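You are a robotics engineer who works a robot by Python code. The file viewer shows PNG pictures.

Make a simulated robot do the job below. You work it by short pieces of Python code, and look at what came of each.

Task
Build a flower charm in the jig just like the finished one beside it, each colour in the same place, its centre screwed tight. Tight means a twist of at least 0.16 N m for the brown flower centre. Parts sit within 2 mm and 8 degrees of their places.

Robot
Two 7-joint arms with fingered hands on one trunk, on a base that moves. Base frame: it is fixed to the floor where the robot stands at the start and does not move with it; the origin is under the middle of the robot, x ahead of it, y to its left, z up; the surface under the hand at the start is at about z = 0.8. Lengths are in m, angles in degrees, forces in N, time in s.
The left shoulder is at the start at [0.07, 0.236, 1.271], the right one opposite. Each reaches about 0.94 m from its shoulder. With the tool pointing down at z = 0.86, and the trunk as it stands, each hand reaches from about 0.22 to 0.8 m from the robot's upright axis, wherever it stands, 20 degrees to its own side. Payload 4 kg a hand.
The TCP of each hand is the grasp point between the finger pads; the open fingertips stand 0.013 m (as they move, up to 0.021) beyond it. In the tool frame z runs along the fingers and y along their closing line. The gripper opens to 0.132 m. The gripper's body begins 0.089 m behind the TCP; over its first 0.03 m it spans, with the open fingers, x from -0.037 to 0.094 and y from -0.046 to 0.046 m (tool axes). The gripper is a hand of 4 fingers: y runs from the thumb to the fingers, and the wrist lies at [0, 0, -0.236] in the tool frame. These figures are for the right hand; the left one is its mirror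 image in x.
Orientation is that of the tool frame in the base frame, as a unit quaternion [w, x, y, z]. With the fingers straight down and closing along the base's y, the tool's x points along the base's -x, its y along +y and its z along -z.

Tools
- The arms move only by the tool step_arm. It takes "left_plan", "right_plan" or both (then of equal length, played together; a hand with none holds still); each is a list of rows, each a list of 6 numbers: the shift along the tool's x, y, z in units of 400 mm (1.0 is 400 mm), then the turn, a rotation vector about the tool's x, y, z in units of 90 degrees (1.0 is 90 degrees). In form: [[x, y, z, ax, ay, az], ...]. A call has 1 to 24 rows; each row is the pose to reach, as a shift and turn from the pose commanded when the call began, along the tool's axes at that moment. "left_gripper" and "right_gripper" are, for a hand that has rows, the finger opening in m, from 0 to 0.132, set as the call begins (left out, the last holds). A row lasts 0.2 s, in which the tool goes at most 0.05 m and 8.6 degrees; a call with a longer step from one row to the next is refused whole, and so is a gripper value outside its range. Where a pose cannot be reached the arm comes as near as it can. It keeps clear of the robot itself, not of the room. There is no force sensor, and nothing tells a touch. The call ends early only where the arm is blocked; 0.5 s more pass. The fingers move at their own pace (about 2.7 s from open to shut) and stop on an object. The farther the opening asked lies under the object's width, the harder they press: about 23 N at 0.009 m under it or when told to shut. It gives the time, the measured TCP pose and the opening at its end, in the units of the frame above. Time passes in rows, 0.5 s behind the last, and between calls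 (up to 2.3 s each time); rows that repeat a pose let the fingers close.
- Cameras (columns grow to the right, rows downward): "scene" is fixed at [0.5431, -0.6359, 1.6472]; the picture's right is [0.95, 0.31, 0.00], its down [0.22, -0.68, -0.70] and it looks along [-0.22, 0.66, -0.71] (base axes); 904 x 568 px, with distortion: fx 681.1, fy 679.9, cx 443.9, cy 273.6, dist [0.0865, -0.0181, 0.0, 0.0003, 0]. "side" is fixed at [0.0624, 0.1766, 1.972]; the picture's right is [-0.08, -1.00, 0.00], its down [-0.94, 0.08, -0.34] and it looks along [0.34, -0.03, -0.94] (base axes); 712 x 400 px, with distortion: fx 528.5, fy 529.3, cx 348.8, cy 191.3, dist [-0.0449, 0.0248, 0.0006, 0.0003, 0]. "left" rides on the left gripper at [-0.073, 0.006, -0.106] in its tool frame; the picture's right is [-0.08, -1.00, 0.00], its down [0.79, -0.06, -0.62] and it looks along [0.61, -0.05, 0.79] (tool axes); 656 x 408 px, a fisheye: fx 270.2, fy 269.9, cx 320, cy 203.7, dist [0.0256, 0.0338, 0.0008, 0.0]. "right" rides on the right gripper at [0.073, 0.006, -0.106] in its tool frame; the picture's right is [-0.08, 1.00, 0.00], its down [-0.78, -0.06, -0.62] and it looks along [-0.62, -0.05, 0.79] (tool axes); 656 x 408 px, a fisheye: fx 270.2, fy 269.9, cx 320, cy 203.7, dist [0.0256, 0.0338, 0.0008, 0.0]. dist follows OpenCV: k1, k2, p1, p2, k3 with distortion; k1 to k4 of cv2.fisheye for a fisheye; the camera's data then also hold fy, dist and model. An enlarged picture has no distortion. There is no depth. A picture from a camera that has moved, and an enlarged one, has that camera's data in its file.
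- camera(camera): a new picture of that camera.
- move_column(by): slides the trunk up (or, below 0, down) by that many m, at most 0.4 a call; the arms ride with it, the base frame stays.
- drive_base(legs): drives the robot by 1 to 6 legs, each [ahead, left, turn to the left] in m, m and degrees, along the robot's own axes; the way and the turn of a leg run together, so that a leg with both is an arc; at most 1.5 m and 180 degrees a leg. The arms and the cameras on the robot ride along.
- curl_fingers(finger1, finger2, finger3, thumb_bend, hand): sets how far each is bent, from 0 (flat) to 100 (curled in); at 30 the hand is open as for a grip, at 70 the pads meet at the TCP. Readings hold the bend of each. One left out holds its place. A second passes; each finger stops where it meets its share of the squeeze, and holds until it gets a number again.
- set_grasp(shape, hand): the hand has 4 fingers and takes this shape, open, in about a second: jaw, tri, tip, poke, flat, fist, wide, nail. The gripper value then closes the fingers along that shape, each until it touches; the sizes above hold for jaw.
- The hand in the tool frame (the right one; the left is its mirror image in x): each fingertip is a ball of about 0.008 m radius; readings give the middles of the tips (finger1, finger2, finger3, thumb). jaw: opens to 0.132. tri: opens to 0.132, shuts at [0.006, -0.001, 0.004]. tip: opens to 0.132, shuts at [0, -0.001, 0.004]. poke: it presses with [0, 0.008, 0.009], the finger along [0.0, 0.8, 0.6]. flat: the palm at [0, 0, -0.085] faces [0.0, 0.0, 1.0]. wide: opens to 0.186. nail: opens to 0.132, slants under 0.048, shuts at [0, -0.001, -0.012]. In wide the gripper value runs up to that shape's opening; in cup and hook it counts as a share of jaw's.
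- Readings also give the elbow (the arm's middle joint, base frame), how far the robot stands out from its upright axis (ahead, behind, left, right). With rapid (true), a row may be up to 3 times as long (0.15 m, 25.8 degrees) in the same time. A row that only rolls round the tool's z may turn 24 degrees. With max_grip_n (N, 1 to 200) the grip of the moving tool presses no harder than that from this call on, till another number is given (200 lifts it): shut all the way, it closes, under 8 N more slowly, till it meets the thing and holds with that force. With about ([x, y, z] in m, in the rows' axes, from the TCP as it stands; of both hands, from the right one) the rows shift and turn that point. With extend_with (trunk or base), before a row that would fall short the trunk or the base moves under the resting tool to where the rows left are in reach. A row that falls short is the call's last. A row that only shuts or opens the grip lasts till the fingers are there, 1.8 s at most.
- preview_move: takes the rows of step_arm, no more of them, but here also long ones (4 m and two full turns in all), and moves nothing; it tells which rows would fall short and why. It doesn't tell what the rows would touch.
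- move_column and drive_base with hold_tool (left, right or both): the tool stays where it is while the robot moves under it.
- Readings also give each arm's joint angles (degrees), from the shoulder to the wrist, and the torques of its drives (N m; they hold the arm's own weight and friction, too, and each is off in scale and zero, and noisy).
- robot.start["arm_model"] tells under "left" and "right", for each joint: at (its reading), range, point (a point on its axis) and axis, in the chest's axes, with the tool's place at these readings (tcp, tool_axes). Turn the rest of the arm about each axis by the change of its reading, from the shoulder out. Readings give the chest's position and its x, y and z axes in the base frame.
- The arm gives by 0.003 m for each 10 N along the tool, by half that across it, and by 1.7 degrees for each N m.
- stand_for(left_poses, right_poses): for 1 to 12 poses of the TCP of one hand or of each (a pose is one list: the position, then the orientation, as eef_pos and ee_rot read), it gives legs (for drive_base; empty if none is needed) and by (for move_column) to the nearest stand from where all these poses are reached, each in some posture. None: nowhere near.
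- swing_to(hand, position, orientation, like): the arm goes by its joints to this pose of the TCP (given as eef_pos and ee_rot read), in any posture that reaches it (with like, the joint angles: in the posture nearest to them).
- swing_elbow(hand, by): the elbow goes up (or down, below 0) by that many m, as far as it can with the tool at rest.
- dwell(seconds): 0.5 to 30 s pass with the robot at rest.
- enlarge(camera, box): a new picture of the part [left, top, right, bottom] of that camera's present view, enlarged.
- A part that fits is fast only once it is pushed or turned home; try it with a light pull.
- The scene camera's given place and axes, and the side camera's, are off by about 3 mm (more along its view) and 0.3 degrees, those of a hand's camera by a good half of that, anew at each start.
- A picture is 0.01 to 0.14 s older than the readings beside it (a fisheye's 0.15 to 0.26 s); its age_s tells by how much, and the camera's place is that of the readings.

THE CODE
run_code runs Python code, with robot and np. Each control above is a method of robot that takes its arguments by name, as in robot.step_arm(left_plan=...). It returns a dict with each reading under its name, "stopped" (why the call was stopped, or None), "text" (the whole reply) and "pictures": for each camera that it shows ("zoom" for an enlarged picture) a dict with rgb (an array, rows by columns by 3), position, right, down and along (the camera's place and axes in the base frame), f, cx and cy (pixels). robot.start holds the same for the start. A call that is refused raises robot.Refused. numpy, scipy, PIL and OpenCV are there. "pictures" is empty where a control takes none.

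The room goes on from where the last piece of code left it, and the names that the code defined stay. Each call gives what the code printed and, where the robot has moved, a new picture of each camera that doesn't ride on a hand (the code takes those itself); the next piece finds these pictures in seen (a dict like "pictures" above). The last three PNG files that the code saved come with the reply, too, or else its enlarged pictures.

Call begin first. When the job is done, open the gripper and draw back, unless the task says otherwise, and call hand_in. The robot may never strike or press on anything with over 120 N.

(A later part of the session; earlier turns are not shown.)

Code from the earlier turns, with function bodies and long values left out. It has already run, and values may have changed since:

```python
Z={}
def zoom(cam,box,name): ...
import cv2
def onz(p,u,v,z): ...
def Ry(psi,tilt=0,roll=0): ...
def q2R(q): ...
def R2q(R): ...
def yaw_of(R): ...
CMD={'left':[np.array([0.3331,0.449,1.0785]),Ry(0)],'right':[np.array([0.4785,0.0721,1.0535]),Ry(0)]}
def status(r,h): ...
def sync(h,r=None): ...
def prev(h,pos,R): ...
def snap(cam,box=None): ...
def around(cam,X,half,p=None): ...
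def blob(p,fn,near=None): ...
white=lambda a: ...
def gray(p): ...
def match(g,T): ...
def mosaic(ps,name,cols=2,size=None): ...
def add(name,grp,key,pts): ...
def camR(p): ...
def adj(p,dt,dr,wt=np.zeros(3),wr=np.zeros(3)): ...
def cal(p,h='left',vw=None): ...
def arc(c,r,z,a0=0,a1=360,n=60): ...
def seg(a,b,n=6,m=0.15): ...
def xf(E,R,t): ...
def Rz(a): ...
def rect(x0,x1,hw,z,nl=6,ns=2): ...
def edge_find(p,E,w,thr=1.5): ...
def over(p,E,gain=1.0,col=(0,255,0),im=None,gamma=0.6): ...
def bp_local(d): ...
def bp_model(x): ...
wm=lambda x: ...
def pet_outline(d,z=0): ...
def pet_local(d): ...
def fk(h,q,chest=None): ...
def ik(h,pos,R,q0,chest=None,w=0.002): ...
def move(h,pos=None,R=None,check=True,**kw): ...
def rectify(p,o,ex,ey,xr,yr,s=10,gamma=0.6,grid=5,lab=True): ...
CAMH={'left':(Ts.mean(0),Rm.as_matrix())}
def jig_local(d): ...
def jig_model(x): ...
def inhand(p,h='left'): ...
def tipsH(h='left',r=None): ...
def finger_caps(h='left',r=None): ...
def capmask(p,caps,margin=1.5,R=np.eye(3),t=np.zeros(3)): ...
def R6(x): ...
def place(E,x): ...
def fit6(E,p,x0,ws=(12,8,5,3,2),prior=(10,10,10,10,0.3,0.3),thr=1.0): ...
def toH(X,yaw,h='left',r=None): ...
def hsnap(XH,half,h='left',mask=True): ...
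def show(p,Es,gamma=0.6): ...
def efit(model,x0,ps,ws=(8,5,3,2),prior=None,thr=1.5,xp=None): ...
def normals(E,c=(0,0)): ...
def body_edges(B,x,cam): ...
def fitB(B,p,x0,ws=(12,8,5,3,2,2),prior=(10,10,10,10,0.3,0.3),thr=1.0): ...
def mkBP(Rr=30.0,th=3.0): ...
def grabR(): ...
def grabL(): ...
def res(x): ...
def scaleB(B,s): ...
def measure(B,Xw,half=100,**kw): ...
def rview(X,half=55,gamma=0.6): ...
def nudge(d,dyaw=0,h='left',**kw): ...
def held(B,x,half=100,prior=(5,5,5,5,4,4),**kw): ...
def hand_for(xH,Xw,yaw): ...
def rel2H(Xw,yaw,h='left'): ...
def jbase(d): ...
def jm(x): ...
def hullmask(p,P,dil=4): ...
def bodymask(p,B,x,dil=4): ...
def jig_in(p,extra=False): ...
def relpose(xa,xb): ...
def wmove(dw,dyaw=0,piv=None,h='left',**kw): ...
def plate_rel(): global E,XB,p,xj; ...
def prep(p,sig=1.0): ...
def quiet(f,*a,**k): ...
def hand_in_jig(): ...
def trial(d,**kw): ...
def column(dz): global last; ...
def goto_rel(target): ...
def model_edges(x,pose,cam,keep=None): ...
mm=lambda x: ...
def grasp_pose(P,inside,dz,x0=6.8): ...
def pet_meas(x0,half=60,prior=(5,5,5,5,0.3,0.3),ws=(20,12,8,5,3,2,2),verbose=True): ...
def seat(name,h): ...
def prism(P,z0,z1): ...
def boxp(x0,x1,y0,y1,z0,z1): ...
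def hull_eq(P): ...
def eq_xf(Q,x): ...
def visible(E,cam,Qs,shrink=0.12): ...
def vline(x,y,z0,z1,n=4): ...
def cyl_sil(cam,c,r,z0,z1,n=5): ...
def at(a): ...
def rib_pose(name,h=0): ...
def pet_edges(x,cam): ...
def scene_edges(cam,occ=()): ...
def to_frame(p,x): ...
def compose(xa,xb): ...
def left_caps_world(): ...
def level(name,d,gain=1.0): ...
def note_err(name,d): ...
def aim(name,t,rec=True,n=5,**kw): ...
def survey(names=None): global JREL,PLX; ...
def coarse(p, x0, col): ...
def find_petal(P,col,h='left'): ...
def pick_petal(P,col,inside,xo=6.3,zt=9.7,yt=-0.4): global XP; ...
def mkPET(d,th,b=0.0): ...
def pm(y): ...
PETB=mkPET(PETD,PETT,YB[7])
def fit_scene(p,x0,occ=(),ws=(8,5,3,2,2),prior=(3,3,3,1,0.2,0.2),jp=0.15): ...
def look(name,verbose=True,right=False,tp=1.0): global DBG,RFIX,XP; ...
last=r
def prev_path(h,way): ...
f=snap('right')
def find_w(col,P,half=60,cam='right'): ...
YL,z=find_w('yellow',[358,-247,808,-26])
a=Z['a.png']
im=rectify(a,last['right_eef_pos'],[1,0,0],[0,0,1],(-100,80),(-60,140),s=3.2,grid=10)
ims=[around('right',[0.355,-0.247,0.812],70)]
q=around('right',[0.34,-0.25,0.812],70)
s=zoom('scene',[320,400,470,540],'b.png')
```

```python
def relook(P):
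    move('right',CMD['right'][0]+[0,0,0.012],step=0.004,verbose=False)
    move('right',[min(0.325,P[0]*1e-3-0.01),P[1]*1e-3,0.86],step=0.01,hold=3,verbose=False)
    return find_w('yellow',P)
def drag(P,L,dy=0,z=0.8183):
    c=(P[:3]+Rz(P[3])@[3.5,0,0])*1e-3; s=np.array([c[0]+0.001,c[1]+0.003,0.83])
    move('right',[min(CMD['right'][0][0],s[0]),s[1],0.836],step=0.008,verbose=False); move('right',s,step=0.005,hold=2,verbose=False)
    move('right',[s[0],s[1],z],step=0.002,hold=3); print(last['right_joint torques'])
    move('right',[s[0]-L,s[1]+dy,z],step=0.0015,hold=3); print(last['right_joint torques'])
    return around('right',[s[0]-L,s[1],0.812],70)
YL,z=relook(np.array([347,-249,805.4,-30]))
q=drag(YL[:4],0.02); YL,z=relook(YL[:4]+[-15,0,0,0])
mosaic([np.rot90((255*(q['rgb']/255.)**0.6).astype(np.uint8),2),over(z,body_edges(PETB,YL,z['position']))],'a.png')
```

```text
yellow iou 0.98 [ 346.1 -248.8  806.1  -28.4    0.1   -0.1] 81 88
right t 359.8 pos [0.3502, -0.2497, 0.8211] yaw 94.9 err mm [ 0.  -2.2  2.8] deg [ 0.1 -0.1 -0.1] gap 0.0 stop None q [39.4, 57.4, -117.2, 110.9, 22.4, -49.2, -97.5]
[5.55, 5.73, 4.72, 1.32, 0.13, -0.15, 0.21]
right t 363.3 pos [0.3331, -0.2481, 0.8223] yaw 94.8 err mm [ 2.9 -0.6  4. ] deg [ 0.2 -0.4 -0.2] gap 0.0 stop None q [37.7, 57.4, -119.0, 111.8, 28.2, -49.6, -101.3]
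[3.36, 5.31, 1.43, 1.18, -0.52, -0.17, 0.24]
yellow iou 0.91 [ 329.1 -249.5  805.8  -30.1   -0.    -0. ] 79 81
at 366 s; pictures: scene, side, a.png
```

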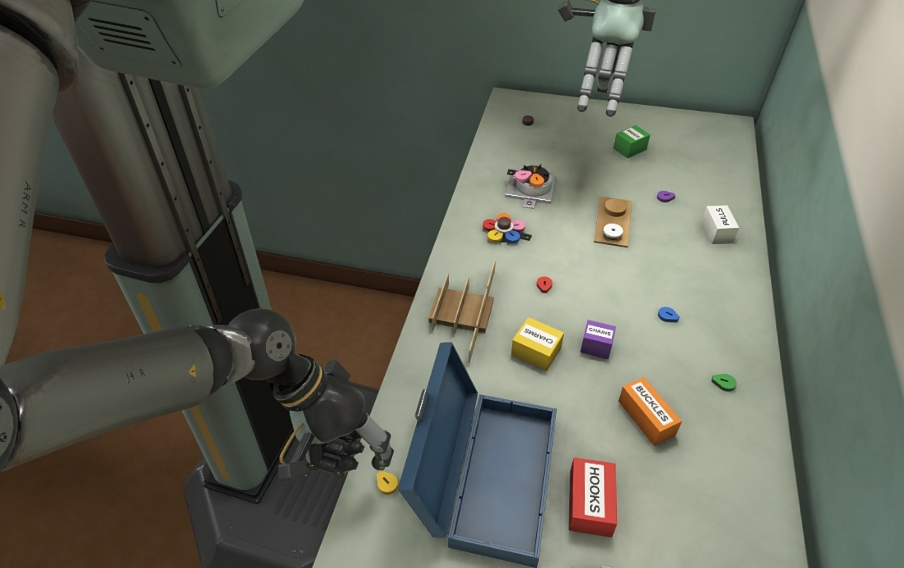

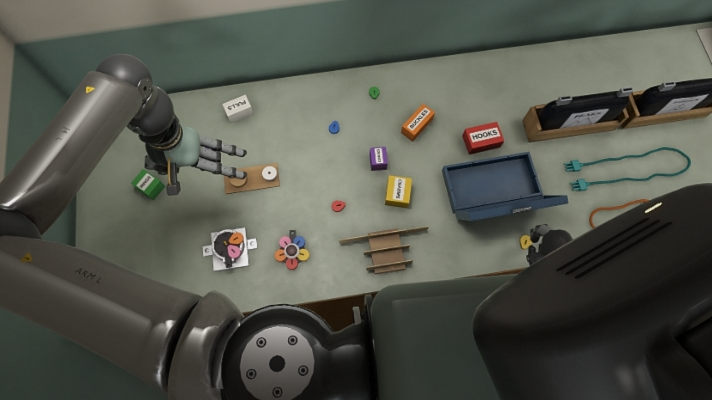

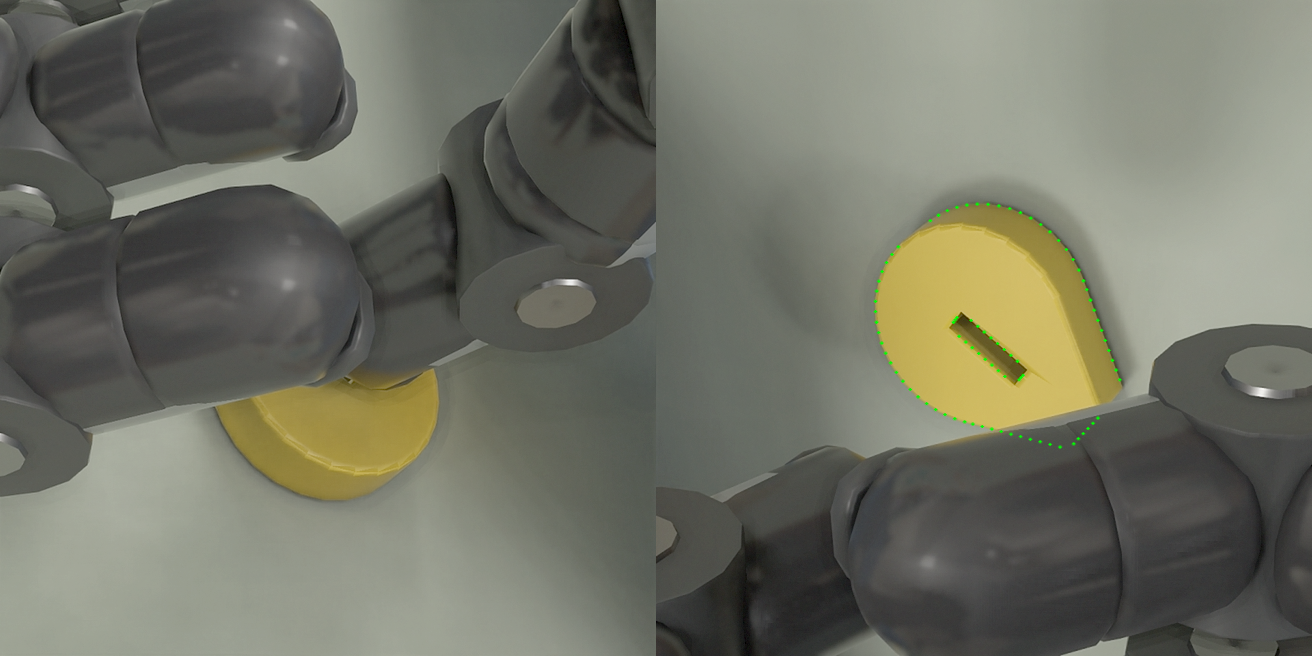

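```python
q=drag(YL[:4],0.027,-0.004,z=0.8187)
move('right',CMD['right'][0]+[0,0,0.012],step=0.004,verbose=False)
move('right',[0.29,-0.245,0.865],step=0.01,hold=3,verbose=False)
YL,z=find_w('yellow',YL[:4]+[-24,-3,0,0])
mosaic([np.rot90((255*(q['rgb']/255.)**0.6).astype(np.uint8),2),over(z,body_edges(PETB,YL,z['position']))],'a.png')
Rg=Ry(-12,-4)
way=[([0.28,-0.25,0.885],Ry(60,-10,15)),([0.285,-0.25,0.885],Ry(25,-10,5)),([0.29,-0.25,0.88],Ry(-12,-8)),([0.305,-0.253,0.83],Rg),([0.306,-0.253,0.80],Rg)]
print(prev_path('right',way))
q=np.array(last['right_joint angles'])
for pos,R in way:
    q,e=ik('right',np.array(pos),R,q); print(pos,np.round(q),round(e,2),np.round(fk('right',q)[2][[3,4,5]],2).tolist())
```

```text
right t 370.1 pos [0.3318, -0.25, 0.8216] yaw 95.0 err mm [-1.3 -1.8  2.9] deg [ 0.2 -0.2  0.1] gap 0.0 stop None q [38.2, 57.6, -119.3, 111.8, 27.3, -49.5, -100.6]
[5.35, 5.69, 4.56, 1.48, 0.15, -0.1, 0.22]
right t 374.8 pos [0.3076, -0.2542, 0.8225] yaw 94.8 err mm [ 1.5 -2.   3.8] deg [ 0.3 -0.6 -0.1] gap 0.0 stop None q [35.7, 57.9, -121.7, 112.7, 35.5, -49.0, -105.8]
[2.4, 6.29, 0.38, 0.67, -0.49, -0.76, 0.21]
yellow iou 0.99 [ 304.7 -254.3  806.9  -31.2    0.    -0. ] 88 88
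every row is in reach
right fingertips at the last pose, as now bent (base frame): [[0.284, -0.239, 0.831], [0.306, -0.244, 0.833], [0.328, -0.249, 0.835], [0.306, -0.255, 0.796]]
[0.28, -0.25, 0.885] [  38.   67. -104.  128.  -13.  -58.  -42.] 0.0 [[0.16, -0.55, 1.31], [0.21, -0.32, 1.15], [0.21, -0.25, 1.11]]
[0.285, -0.25, 0.885] [ 39.  63. -94. 126. -45. -54.  16.] 0.0 [[0.19, -0.53, 1.3], [0.27, -0.3, 1.17], [0.24, -0.25, 1.12]]
[0.29, -0.25, 0.88] [ 38.  59. -88. 123. -56. -51.  59.] 0.0 [[0.19, -0.52, 1.29], [0.3, -0.28, 1.17], [0.26, -0.24, 1.11]]
[0.305, -0.253, 0.83] [ 37.  55. -89. 111. -51. -44.  51.] 0.0 [[0.2, -0.5, 1.27], [0.32, -0.29, 1.12], [0.29, -0.25, 1.07]]
[0.306, -0.253, 0.8] [ 35.  53. -90. 105. -45. -43.  46.] 0.0 [[0.2, -0.5, 1.26], [0.32, -0.29, 1.1], [0.29, -0.25, 1.04]]
at 378 s; pictures: scene, side, a.png
```

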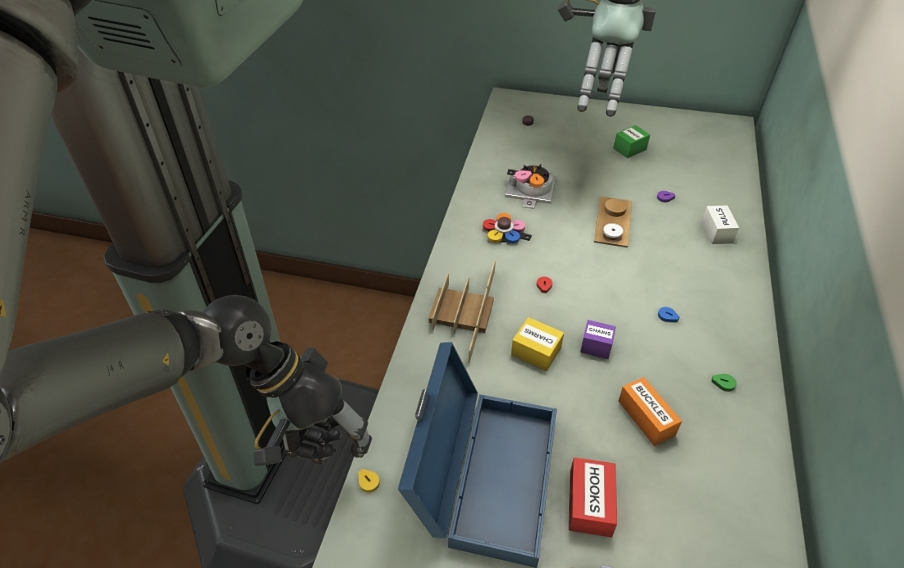

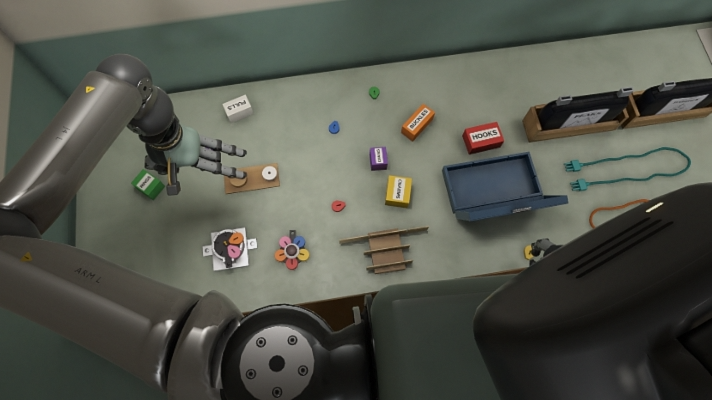

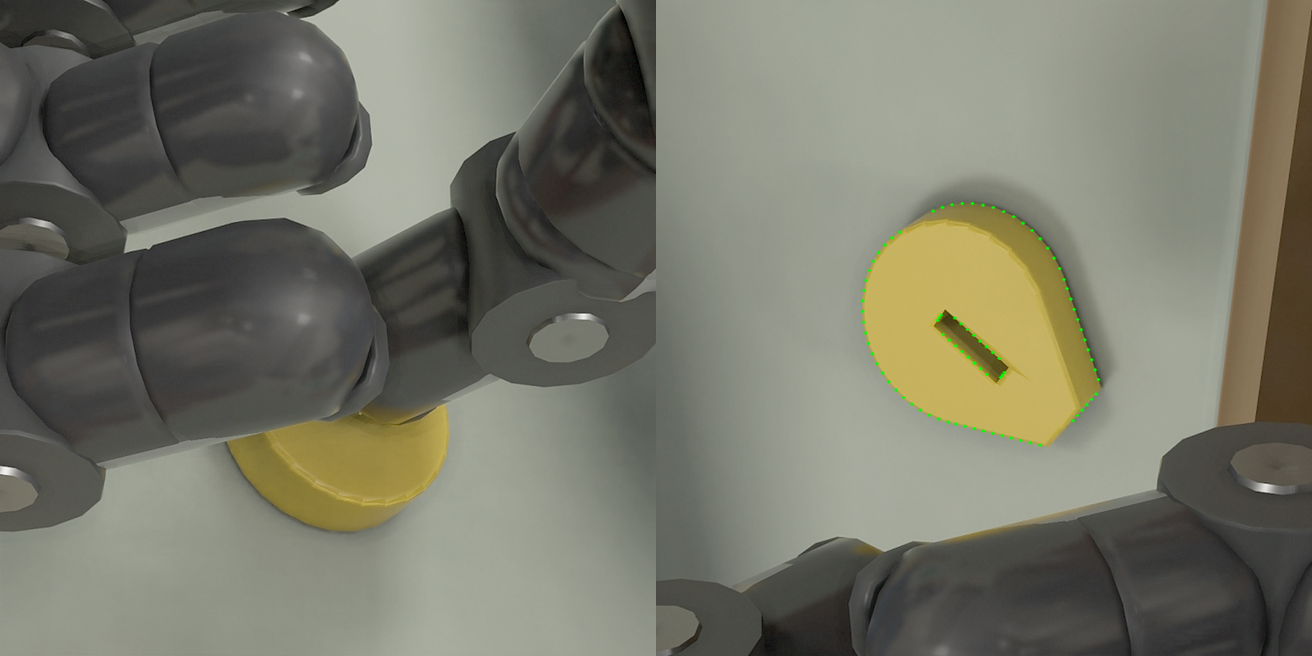

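```python
CAMH['right']=(np.array([-0.073,0.006,0.106]),np.diag([-1.,1,1])@CAMH['left'][1]@np.diag([-1.,1,1])); print(CAMH['right'][1])
for pos,R in way[:2]: move('right',pos,R,step=0.02,rstep=5)
move('right',[0.28,-0.255,0.88],Ry(-12,-8),step=0.02,rstep=5)
last=robot.set_grasp(shape='nail',hand='right')
move('right',grip=0.037,hold=14); print(tipsH('right'))
Rg=Ry(-12,-4,0)
move('right',[0.303,-0.255,0.825],Rg,step=0.008,hold=3)
def rmeas(x0,prior=(5,5,5,5,0.3,0.3),co=False):
    p=hsnap(x0,60,'right')
    if co: x0,iou=coarse(p,x0,'yellow')
    x,info=fitB(PETB,p,x0,ws=(20,12,8,5,3,2,2),prior=prior); c=x[:3]+R6(x)@[3.5,0,0]; print('petal',np.round(x,1),'circle',np.round(c,1),info['inl'],info['n']); return x,c,p
x0=rel2H(YL[:3],YL[3],'right'); print(x0); x,c,p=rmeas(x0,co=True)
s=zoom('scene',[300,380,470,540],'b.png')
mosaic([show(p,[body_edges(PETB,x,p['position'])]),snap('right')],'a.png')
```

```text
[[ 0.0776  0.7854  0.6141]
 [ 0.997  -0.0612 -0.0477]
 [ 0.0001  0.616  -0.7878]]
right t 379.7 pos [0.279, -0.2523, 0.8867] yaw 58.6 err mm [-1.  -2.3  1.7] deg [-0.1 -0.2 -0.1] gap 0.0 stop None q [35.7, 68.4, -103.2, 128.5, -9.4, -57.9, -45.5]
right t 381.6 pos [0.2851, -0.2535, 0.8855] yaw 24.6 err mm [ 0.1 -3.5  0.5] deg [ 0.1 -0.1  0.1] gap 0.0 stop None q [36.6, 64.4, -91.8, 126.4, -42.8, -54.0, 13.0]
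right t 383.6 pos [0.2805, -0.2558, 0.8821] yaw -12.2 err mm [ 0.5 -0.8  2.1] deg [-0.1 -0.4 -0.2] gap 0.0 stop None q [33.0, 62.1, -84.8, 124.6, -53.5, -52.8, 55.5]
right t 390.1 pos [0.2806, -0.2576, 0.8815] yaw -12.2 err mm [ 0.6 -2.6  1.5] deg [-0.1 -0.3 -0.2] gap 0.0374 stop None q [32.9, 62.1, -84.9, 124.7, -53.5, -52.8, 55.3]
[[-23.  102.8  11.4]
 [  0.1  26.2  11.1]
 [ 23.2 101.9  11.3]
 [ -0.4 -28.1  12. ]]
right t 392.4 pos [0.3019, -0.2593, 0.8258] yaw -11.9 err mm [-1.1 -4.3  0.8] deg [ 0.1 -0.   0.1] gap 0.0374 stop None q [33.6, 56.7, -86.3, 110.9, -49.1, -44.6, 48.1]
[  0.3424   5.4615 -19.0064 -19.1629  -1.313    3.7784]
petal [  0.    2.5 -19.4 -19.5  -1.3   3.8] circle [  3.3   1.3 -19.6] 88 88
at 392 s; pictures: scene, side, b.png, a.png
```

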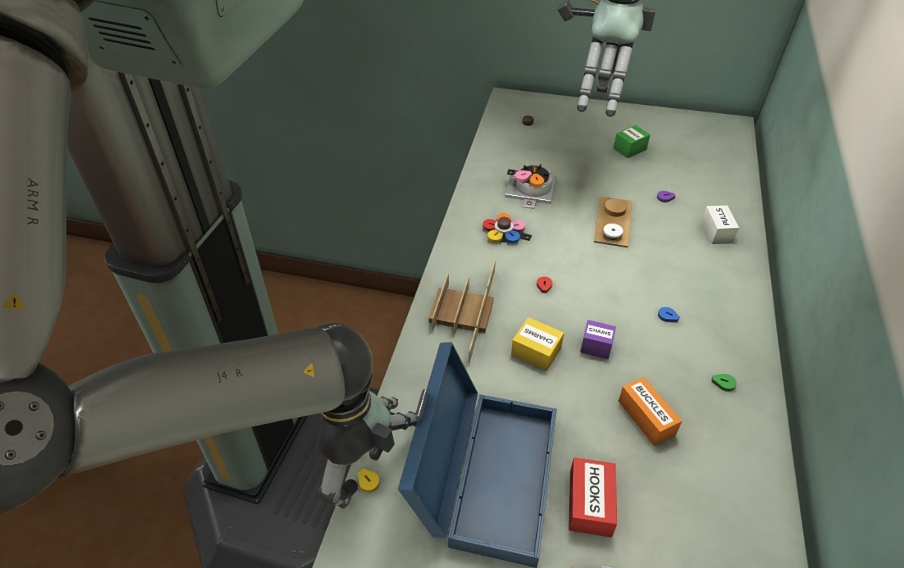

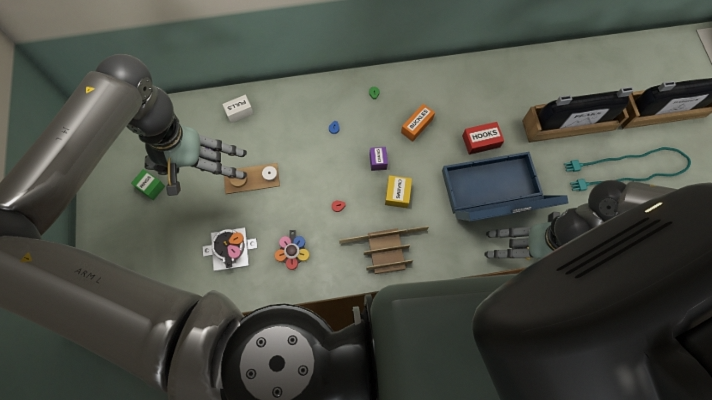

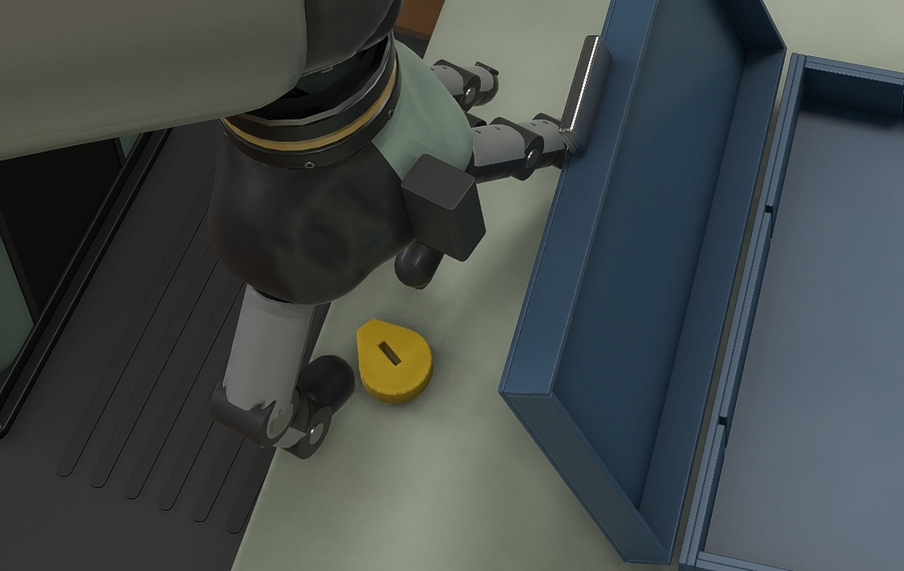

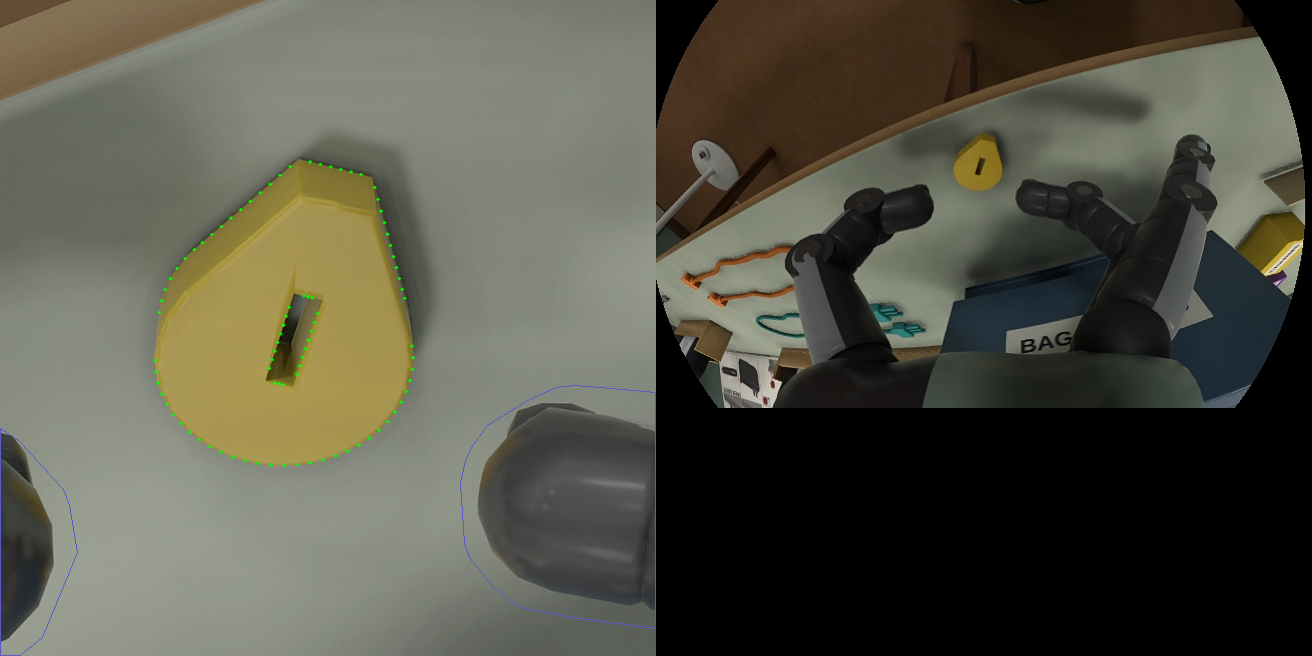

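```python
tg=np.array([0,-0.6,9.3])
e=c-(tg-[0,0,5]); nudge(e,h='right'); x[:3]-=e; x,c,p=rmeas(x)
e=(c-tg)*[0.7,0.7,1]; nudge(e,h='right'); x[:3]-=e; x,c,p=rmeas(x); print(last['right_joint torques'],tipsH('right')[[1,3]]); status(last,'right')
s=zoom('scene',[335,445,415,515],'b.png')
mosaic([show(p,[body_edges(PETB,x,p['position'])])],'a.png',cols=1)
```

```text
petal [ -3.5   1.3   5.8 -19.5  -1.3   3.7] circle [-0.2  0.1  5.6] 87 88
petal [ -3.6  -0.4   8.5 -19.4  -1.4   3.7] circle [-0.3 -1.5  8.3] 86 88
[7.83, 5.31, 8.92, 2.04, 0.05, -0.09, 0.22] [[  0.1  26.2  11.1]
 [ -0.4 -28.1  12. ]]
right t 395.0 pos [0.3076, -0.2555, 0.7977] yaw -12.1 err mm [-0.9 -1.8  0.1] deg [ 0.1 -0.  -0.1] gap 0.0374 stop None q [32.4, 54.0, -87.0, 105.4, -44.7, -43.6, 43.8]
at 395 s; pictures: scene, side, b.png, a.png
```

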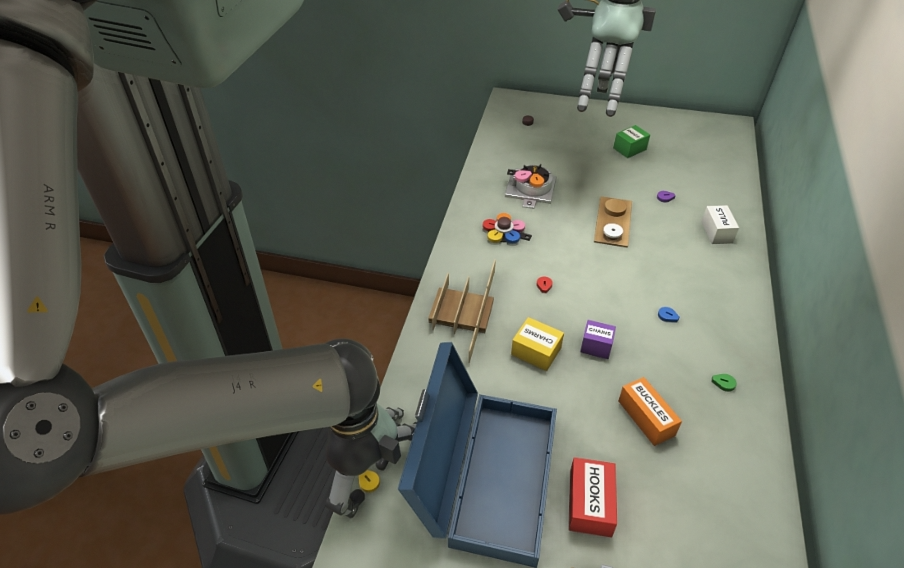

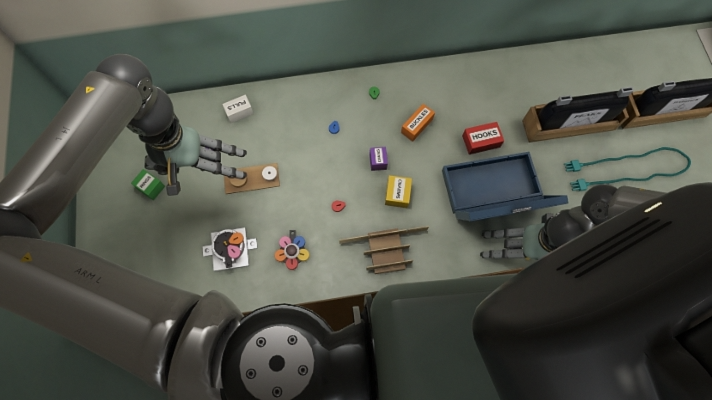

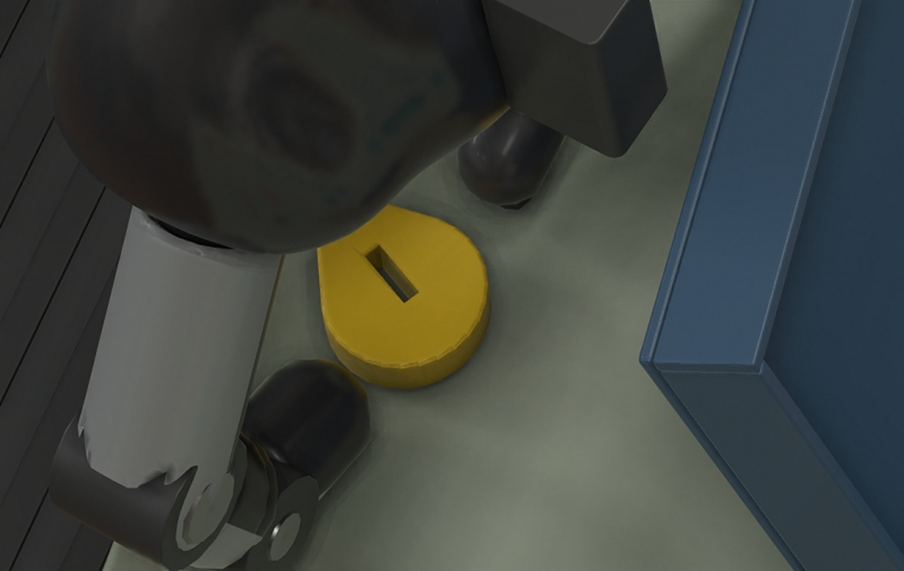

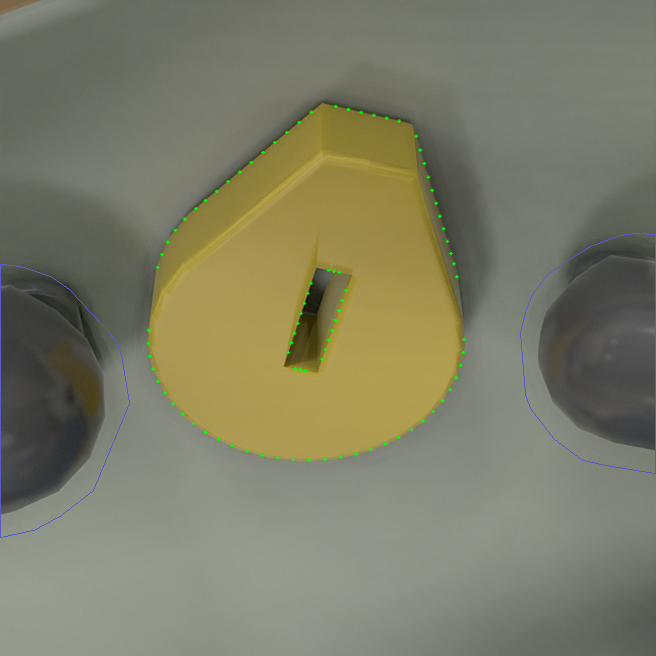

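```python
nudge([0,-0.6,-1.0],h='right'); x,c,p=rmeas(x); print(last['right_joint torques'])
move('right',grip=0.0,max_grip_n=5,hold=12); x,c,p=rmeas(x,prior=(5,5,5,5,4,4))
nudge([0,0,15],h='right',step=0.003,hold=8); x,c,p=rmeas(x,prior=(5,5,5,5,6,6)); print(tipsH('right'))
last=robot.dwell(seconds=2); XY,c,p=rmeas(x,prior=(5,5,5,5,6,6))
mosaic([show(p,[body_edges(PETB,XY,p['position'])])],'a.png',cols=1)
```

```text
petal [ -3.7   0.1   9.2 -19.4  -1.4   3.7] circle [-0.4 -1.   8.9] 87 88
[7.82, 6.13, 8.61, 1.78, -0.02, -0.22, 0.22]
right t 399.1 pos [0.3105, -0.2539, 0.8005] yaw -12.1 err mm [2.  0.4 3.9] deg [ 1.2 -0.3 -0. ] gap 0.0217 stop None q [32.3, 54.6, -86.9, 105.8, -43.4, -42.6, 42.8]
petal [ -4.   -1.1   9.4 -19.2   0.9   4.4] circle [-0.7 -2.2  9.1] 71 72
petal [ -4.1  -1.    9.5 -19.1   1.1   4.3] circle [-0.8 -2.2  9.2] 72 72
[[-22.5  91.    3.2]
 [ -0.2  16.8  11.2]
 [ 22.6  82.9  -1.3]
 [  0.6 -23.   11.8]]
petal [ -4.1  -1.    9.5 -19.    1.1   4.4] circle [-0.8 -2.2  9.2] 72 72
at 404 s; pictures: scene, side, a.png
```

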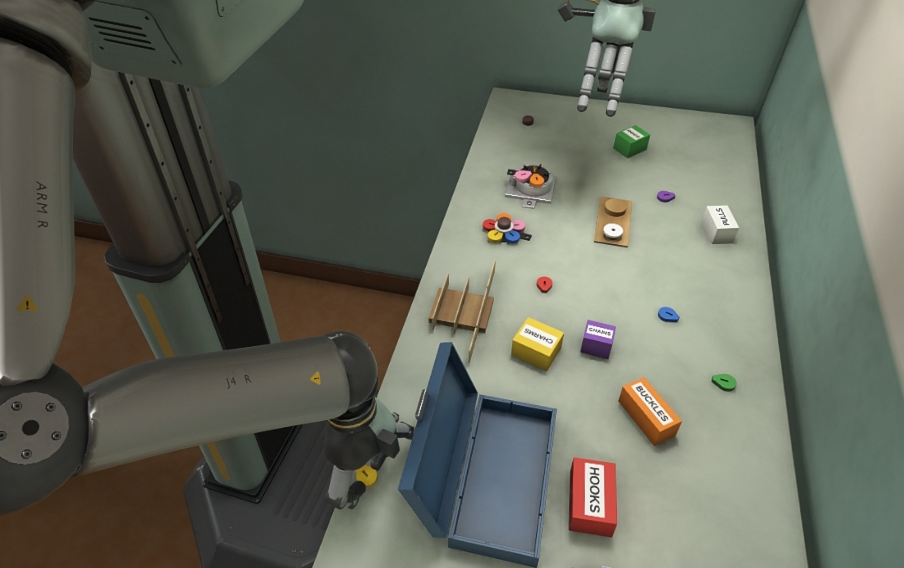

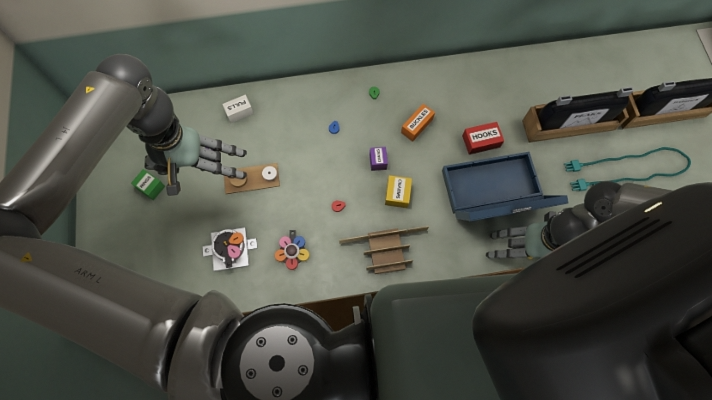

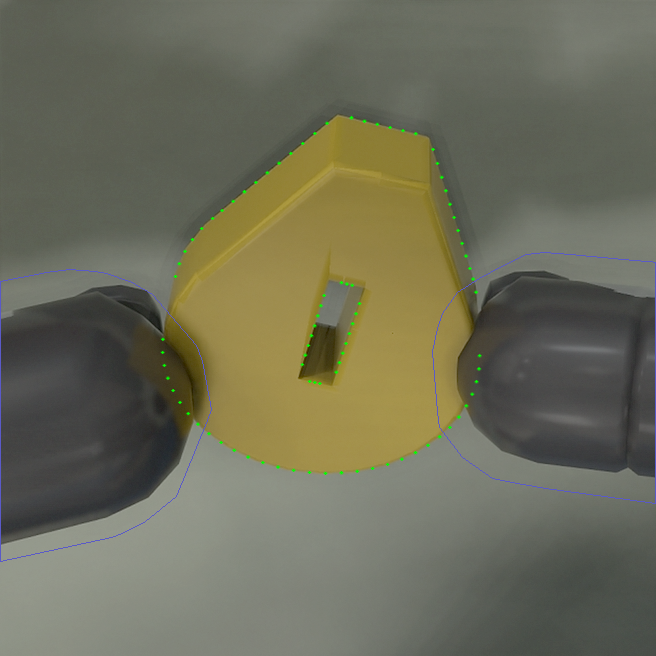

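```python
way=[([0.298,-0.255,0.84],Ry(-4,-4)),([0.298,-0.25,0.975],Ry(3,-4)),([0.34,-0.08,0.98],Ry(20,-4)),([0.44,0.03,0.97],Ry(60,-4))]
print(prev_path('right',way).split('\n')[0])
for pos,R in way: move('right',pos,R,step=0.015,rstep=4)
XY,c,p=rmeas(XY,prior=(5,5,5,5,6,6))
move('left',[0.42,0.52,0.98],Ry(180))
r=robot.move_column(by=-0.19,hold_tool='both'); last=r; print(r['stopped'],r['chest position']); status(r,'left'); status(r,'right')
XY,c,p=rmeas(XY,prior=(5,5,5,5,6,6))
pos,R=hand_for(XY,[535,215,808],71); print(pos,yaw_of(R),prev('right',pos,R))
mosaic([show(p,[body_edges(PETB,XY,p['position'])])],'a.png',cols=1)
```

```text
every row is in reach
right t 404.9 pos [0.2962, -0.2561, 0.8405] yaw -4.2 err mm [-1.8 -1.1  0.5] deg [ 0.1 -0.  -0.2] gap 0.0217 stop None q [34.4, 58.1, -86.3, 114.3, -50.9, -44.8, 42.6]
right t 407.3 pos [0.2976, -0.2535, 0.9756] yaw 3.0 err mm [-0.4 -3.5  0.6] deg [ 0.  -0.4 -0. ] gap 0.0217 stop None q [53.8, 63.2, -88.2, 136.0, -76.9, -37.2, 64.9]
right t 410.1 pos [0.3396, -0.0831, 0.9807] yaw 19.8 err mm [-0.4 -3.1  0.7] deg [-0.1 -0.3 -0.2] gap 0.0217 stop None q [82.4, 23.3, -114.6, 125.1, -70.1, -25.7, 79.5]
right t 412.7 pos [0.439, 0.0268, 0.9723] yaw 59.8 err mm [-1.  -3.2  2.3] deg [-0.4 -0.2 -0.2] gap 0.0215 stop None q [84.6, 7.0, -113.7, 96.3, -62.8, -10.2, 28.3]
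petal [ -4.   -1.1   9.  -18.7   1.9   4.4] circle [-0.7 -2.2  8.8] 67 70
left t 413.9 pos [0.4214, 0.5196, 0.9792] yaw 179.9 err mm [ 1.4 -0.4 -0.8] deg [-0.1 -0.1 -0.1] gap 0.0373 stop None q [77.0, 78.2, -102.8, 94.2, -64.4, -4.6, 15.2]
None [0.0039, 0.0025, 1.2883]
left t 419.6 pos [0.4204, 0.5216, 0.9801] yaw -179.5 err mm [0.4 1.6 0.1] deg [-0.  -0.1  0.5] gap 0.0373 stop None q [132.7, 81.3, -136.7, 103.5, -84.2, 4.6, 20.3]
right t 419.6 pos [0.4392, 0.0272, 0.973] yaw 59.6 err mm [-0.8 -2.8  3. ] deg [-0.1 -0.1 -0.4] gap 0.0215 stop None q [100.4, 10.7, -101.9, 107.8, -74.3, 3.9, 37.4]
petal [ -4.1  -1.1   9.1 -18.6   2.1   4.4] circle [-0.8 -2.2  8.9] 67 70
[0.5345 0.2197 0.7991] 89.61735331448884 right hand would fall short: row 7 (row 7: joint 2 at its end (1 is at the shoulder); short by 0.039 m and 4.0 degrees; no clear posture reaches the last pose from here; it does with the base 0.071 m ahead and 0.071 to the left; it does with the tool turned by [15.0, 0.0, 1.0] degrees about the base axes; with extend_with the robot looks for a place from which the rows are in reach)
right fingertips at the last pose, as now bent (base frame): [[0.444, 0.195, 0.797], [0.517, 0.216, 0.811], [0.452, 0.241, 0.796], [0.556, 0.216, 0.816]]
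at 420 s; pictures: scene, side, a.png
```

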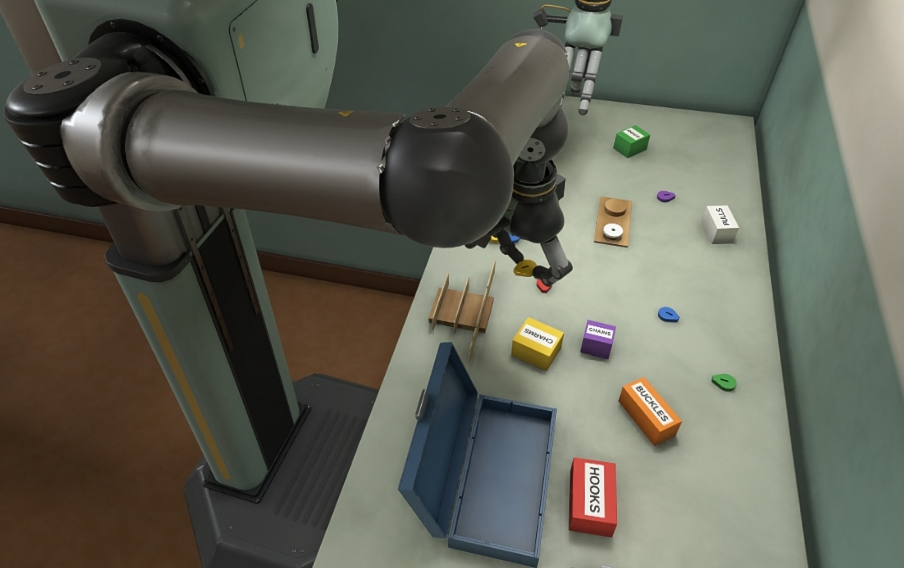

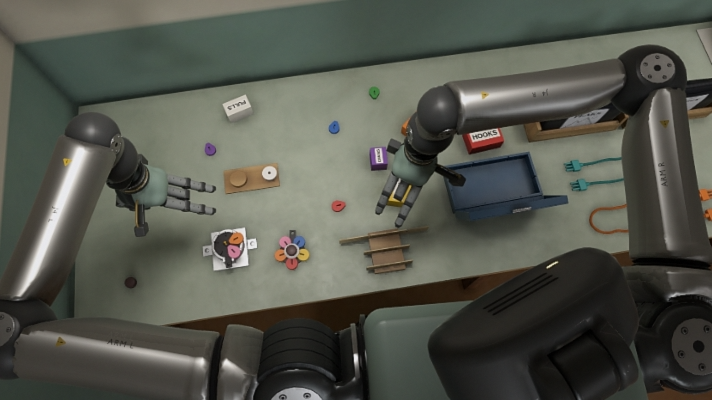

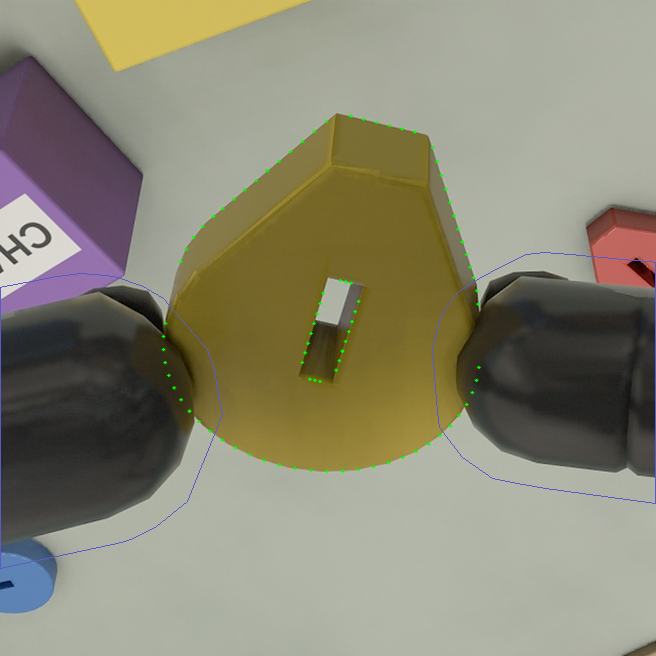

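```python
move('right',[0.52,-0.10,0.98],Ry(60,-4),step=0.015)
RD=np.array([451,167,809,100.])
move('left',[0.47,0.35,0.93],Ry(240))
pos,psi=grasp_pose(RD,True,-60); print(psi); move('left',pos,Ry(psi),hold=3)
RD,x,p=find_petal(RD,'red')
mosaic([show(p,[body_edges(PETB,x,p['position'])]),snap('left')],'a.png')
```

```text
right t 422.2 pos [0.5212, -0.1014, 0.982] yaw 59.7 err mm [ 1.2 -1.4  2. ] deg [-0.2 -0.1 -0.3] gap 0.0207 stop None q [105.7, 27.5, -109.9, 104.1, -70.6, 9.0, 16.5]
left t 424.4 pos [0.472, 0.3511, 0.9302] yaw -119.8 err mm [2.  1.1 0.2] deg [-0.2 -0.3  0.2] gap 0.0373 stop None q [112.3, 58.6, -128.5, 111.2, -67.8, 3.6, 109.8]
280.0
left t 427.2 pos [0.4531, 0.1711, 0.8695] yaw -79.6 err mm [ 2.  -2.8  0.5] deg [ 0.2 -0.1  0.4] gap 0.0373 stop None q [85.1, 38.4, -103.9, 111.5, -75.5, -10.0, 172.7]
red iou 0.97 [   1.5   -1.9  -61.4 -178.6    0.     0. ] 80 88 world [ 449.5  172.1  807.6 -258.6]
at 427 s; pictures: scene, side, a.png
```

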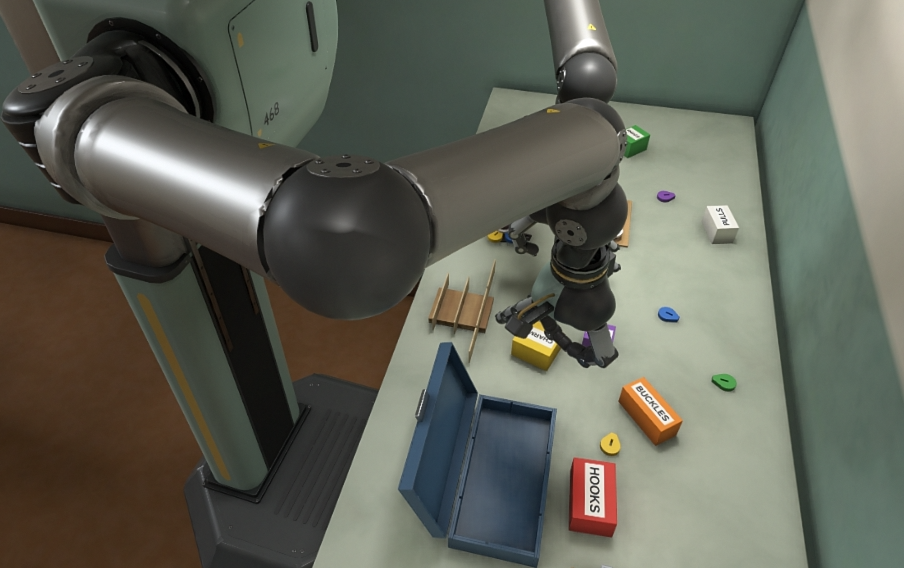

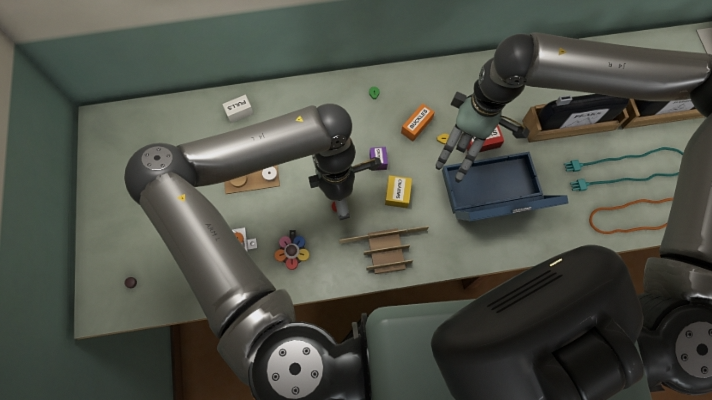

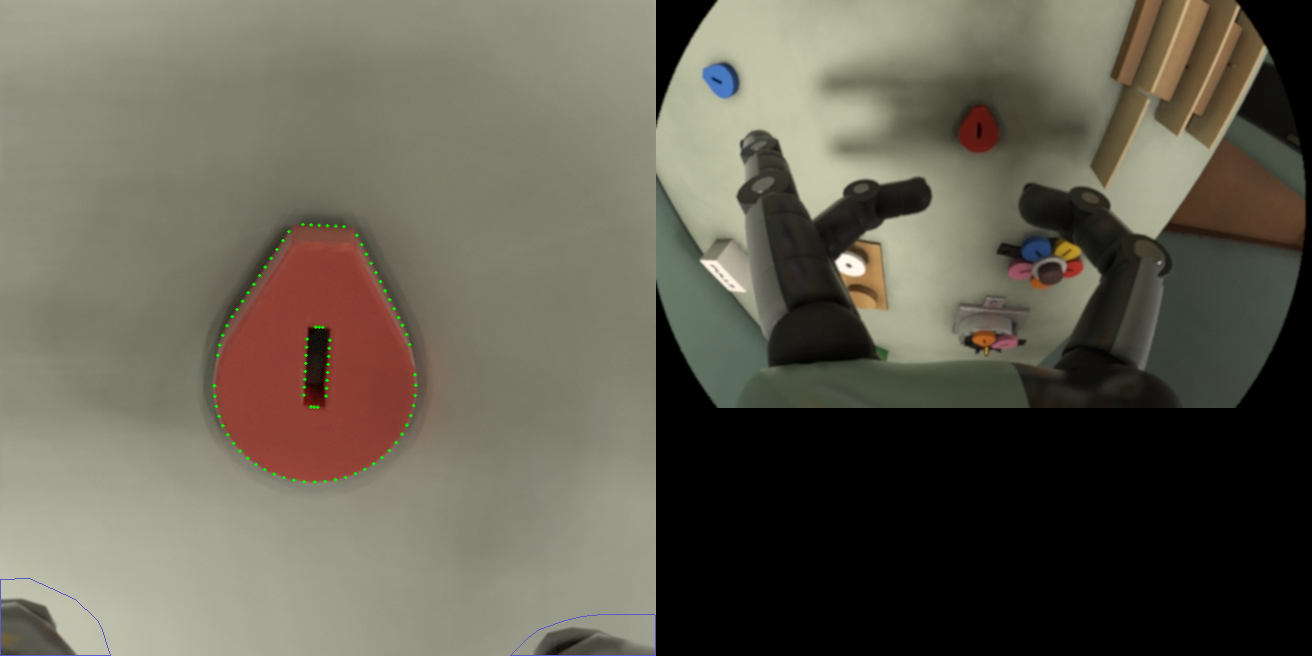

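```python
Yw=onz(seen['scene'],610,444,0.812); print(Yw)
move('right',grip=0.037,hold=4)
a=zoom('scene',[580,420,640,468],'a.png')
z=around('right',[Yw[0]-0.004,Yw[1]-0.003,0.807],45); mosaic([z,snap('right')],'b.png')
s0=robot.start['pictures']['scene']['rgb'][360:568,430:720]; s1=snap('scene')['rgb'][360:568,430:720]
mosaic([cv2.resize(s0,None,fx=2,fy=2),cv2.resize(s1,None,fx=2,fy=2)],'c.png')
```

```text
[ 0.6041 -0.0985  0.812 ]
right t 429.2 pos [0.5206, -0.1033, 0.9829] yaw 59.6 err mm [ 0.6 -3.3  2.9] deg [-0.1 -0.1 -0.4] gap 0.0363 stop None q [105.7, 27.3, -110.6, 104.3, -69.9, 8.7, 16.8]
at 429 s; pictures: scene, side, a.png, b.png, c.png
```

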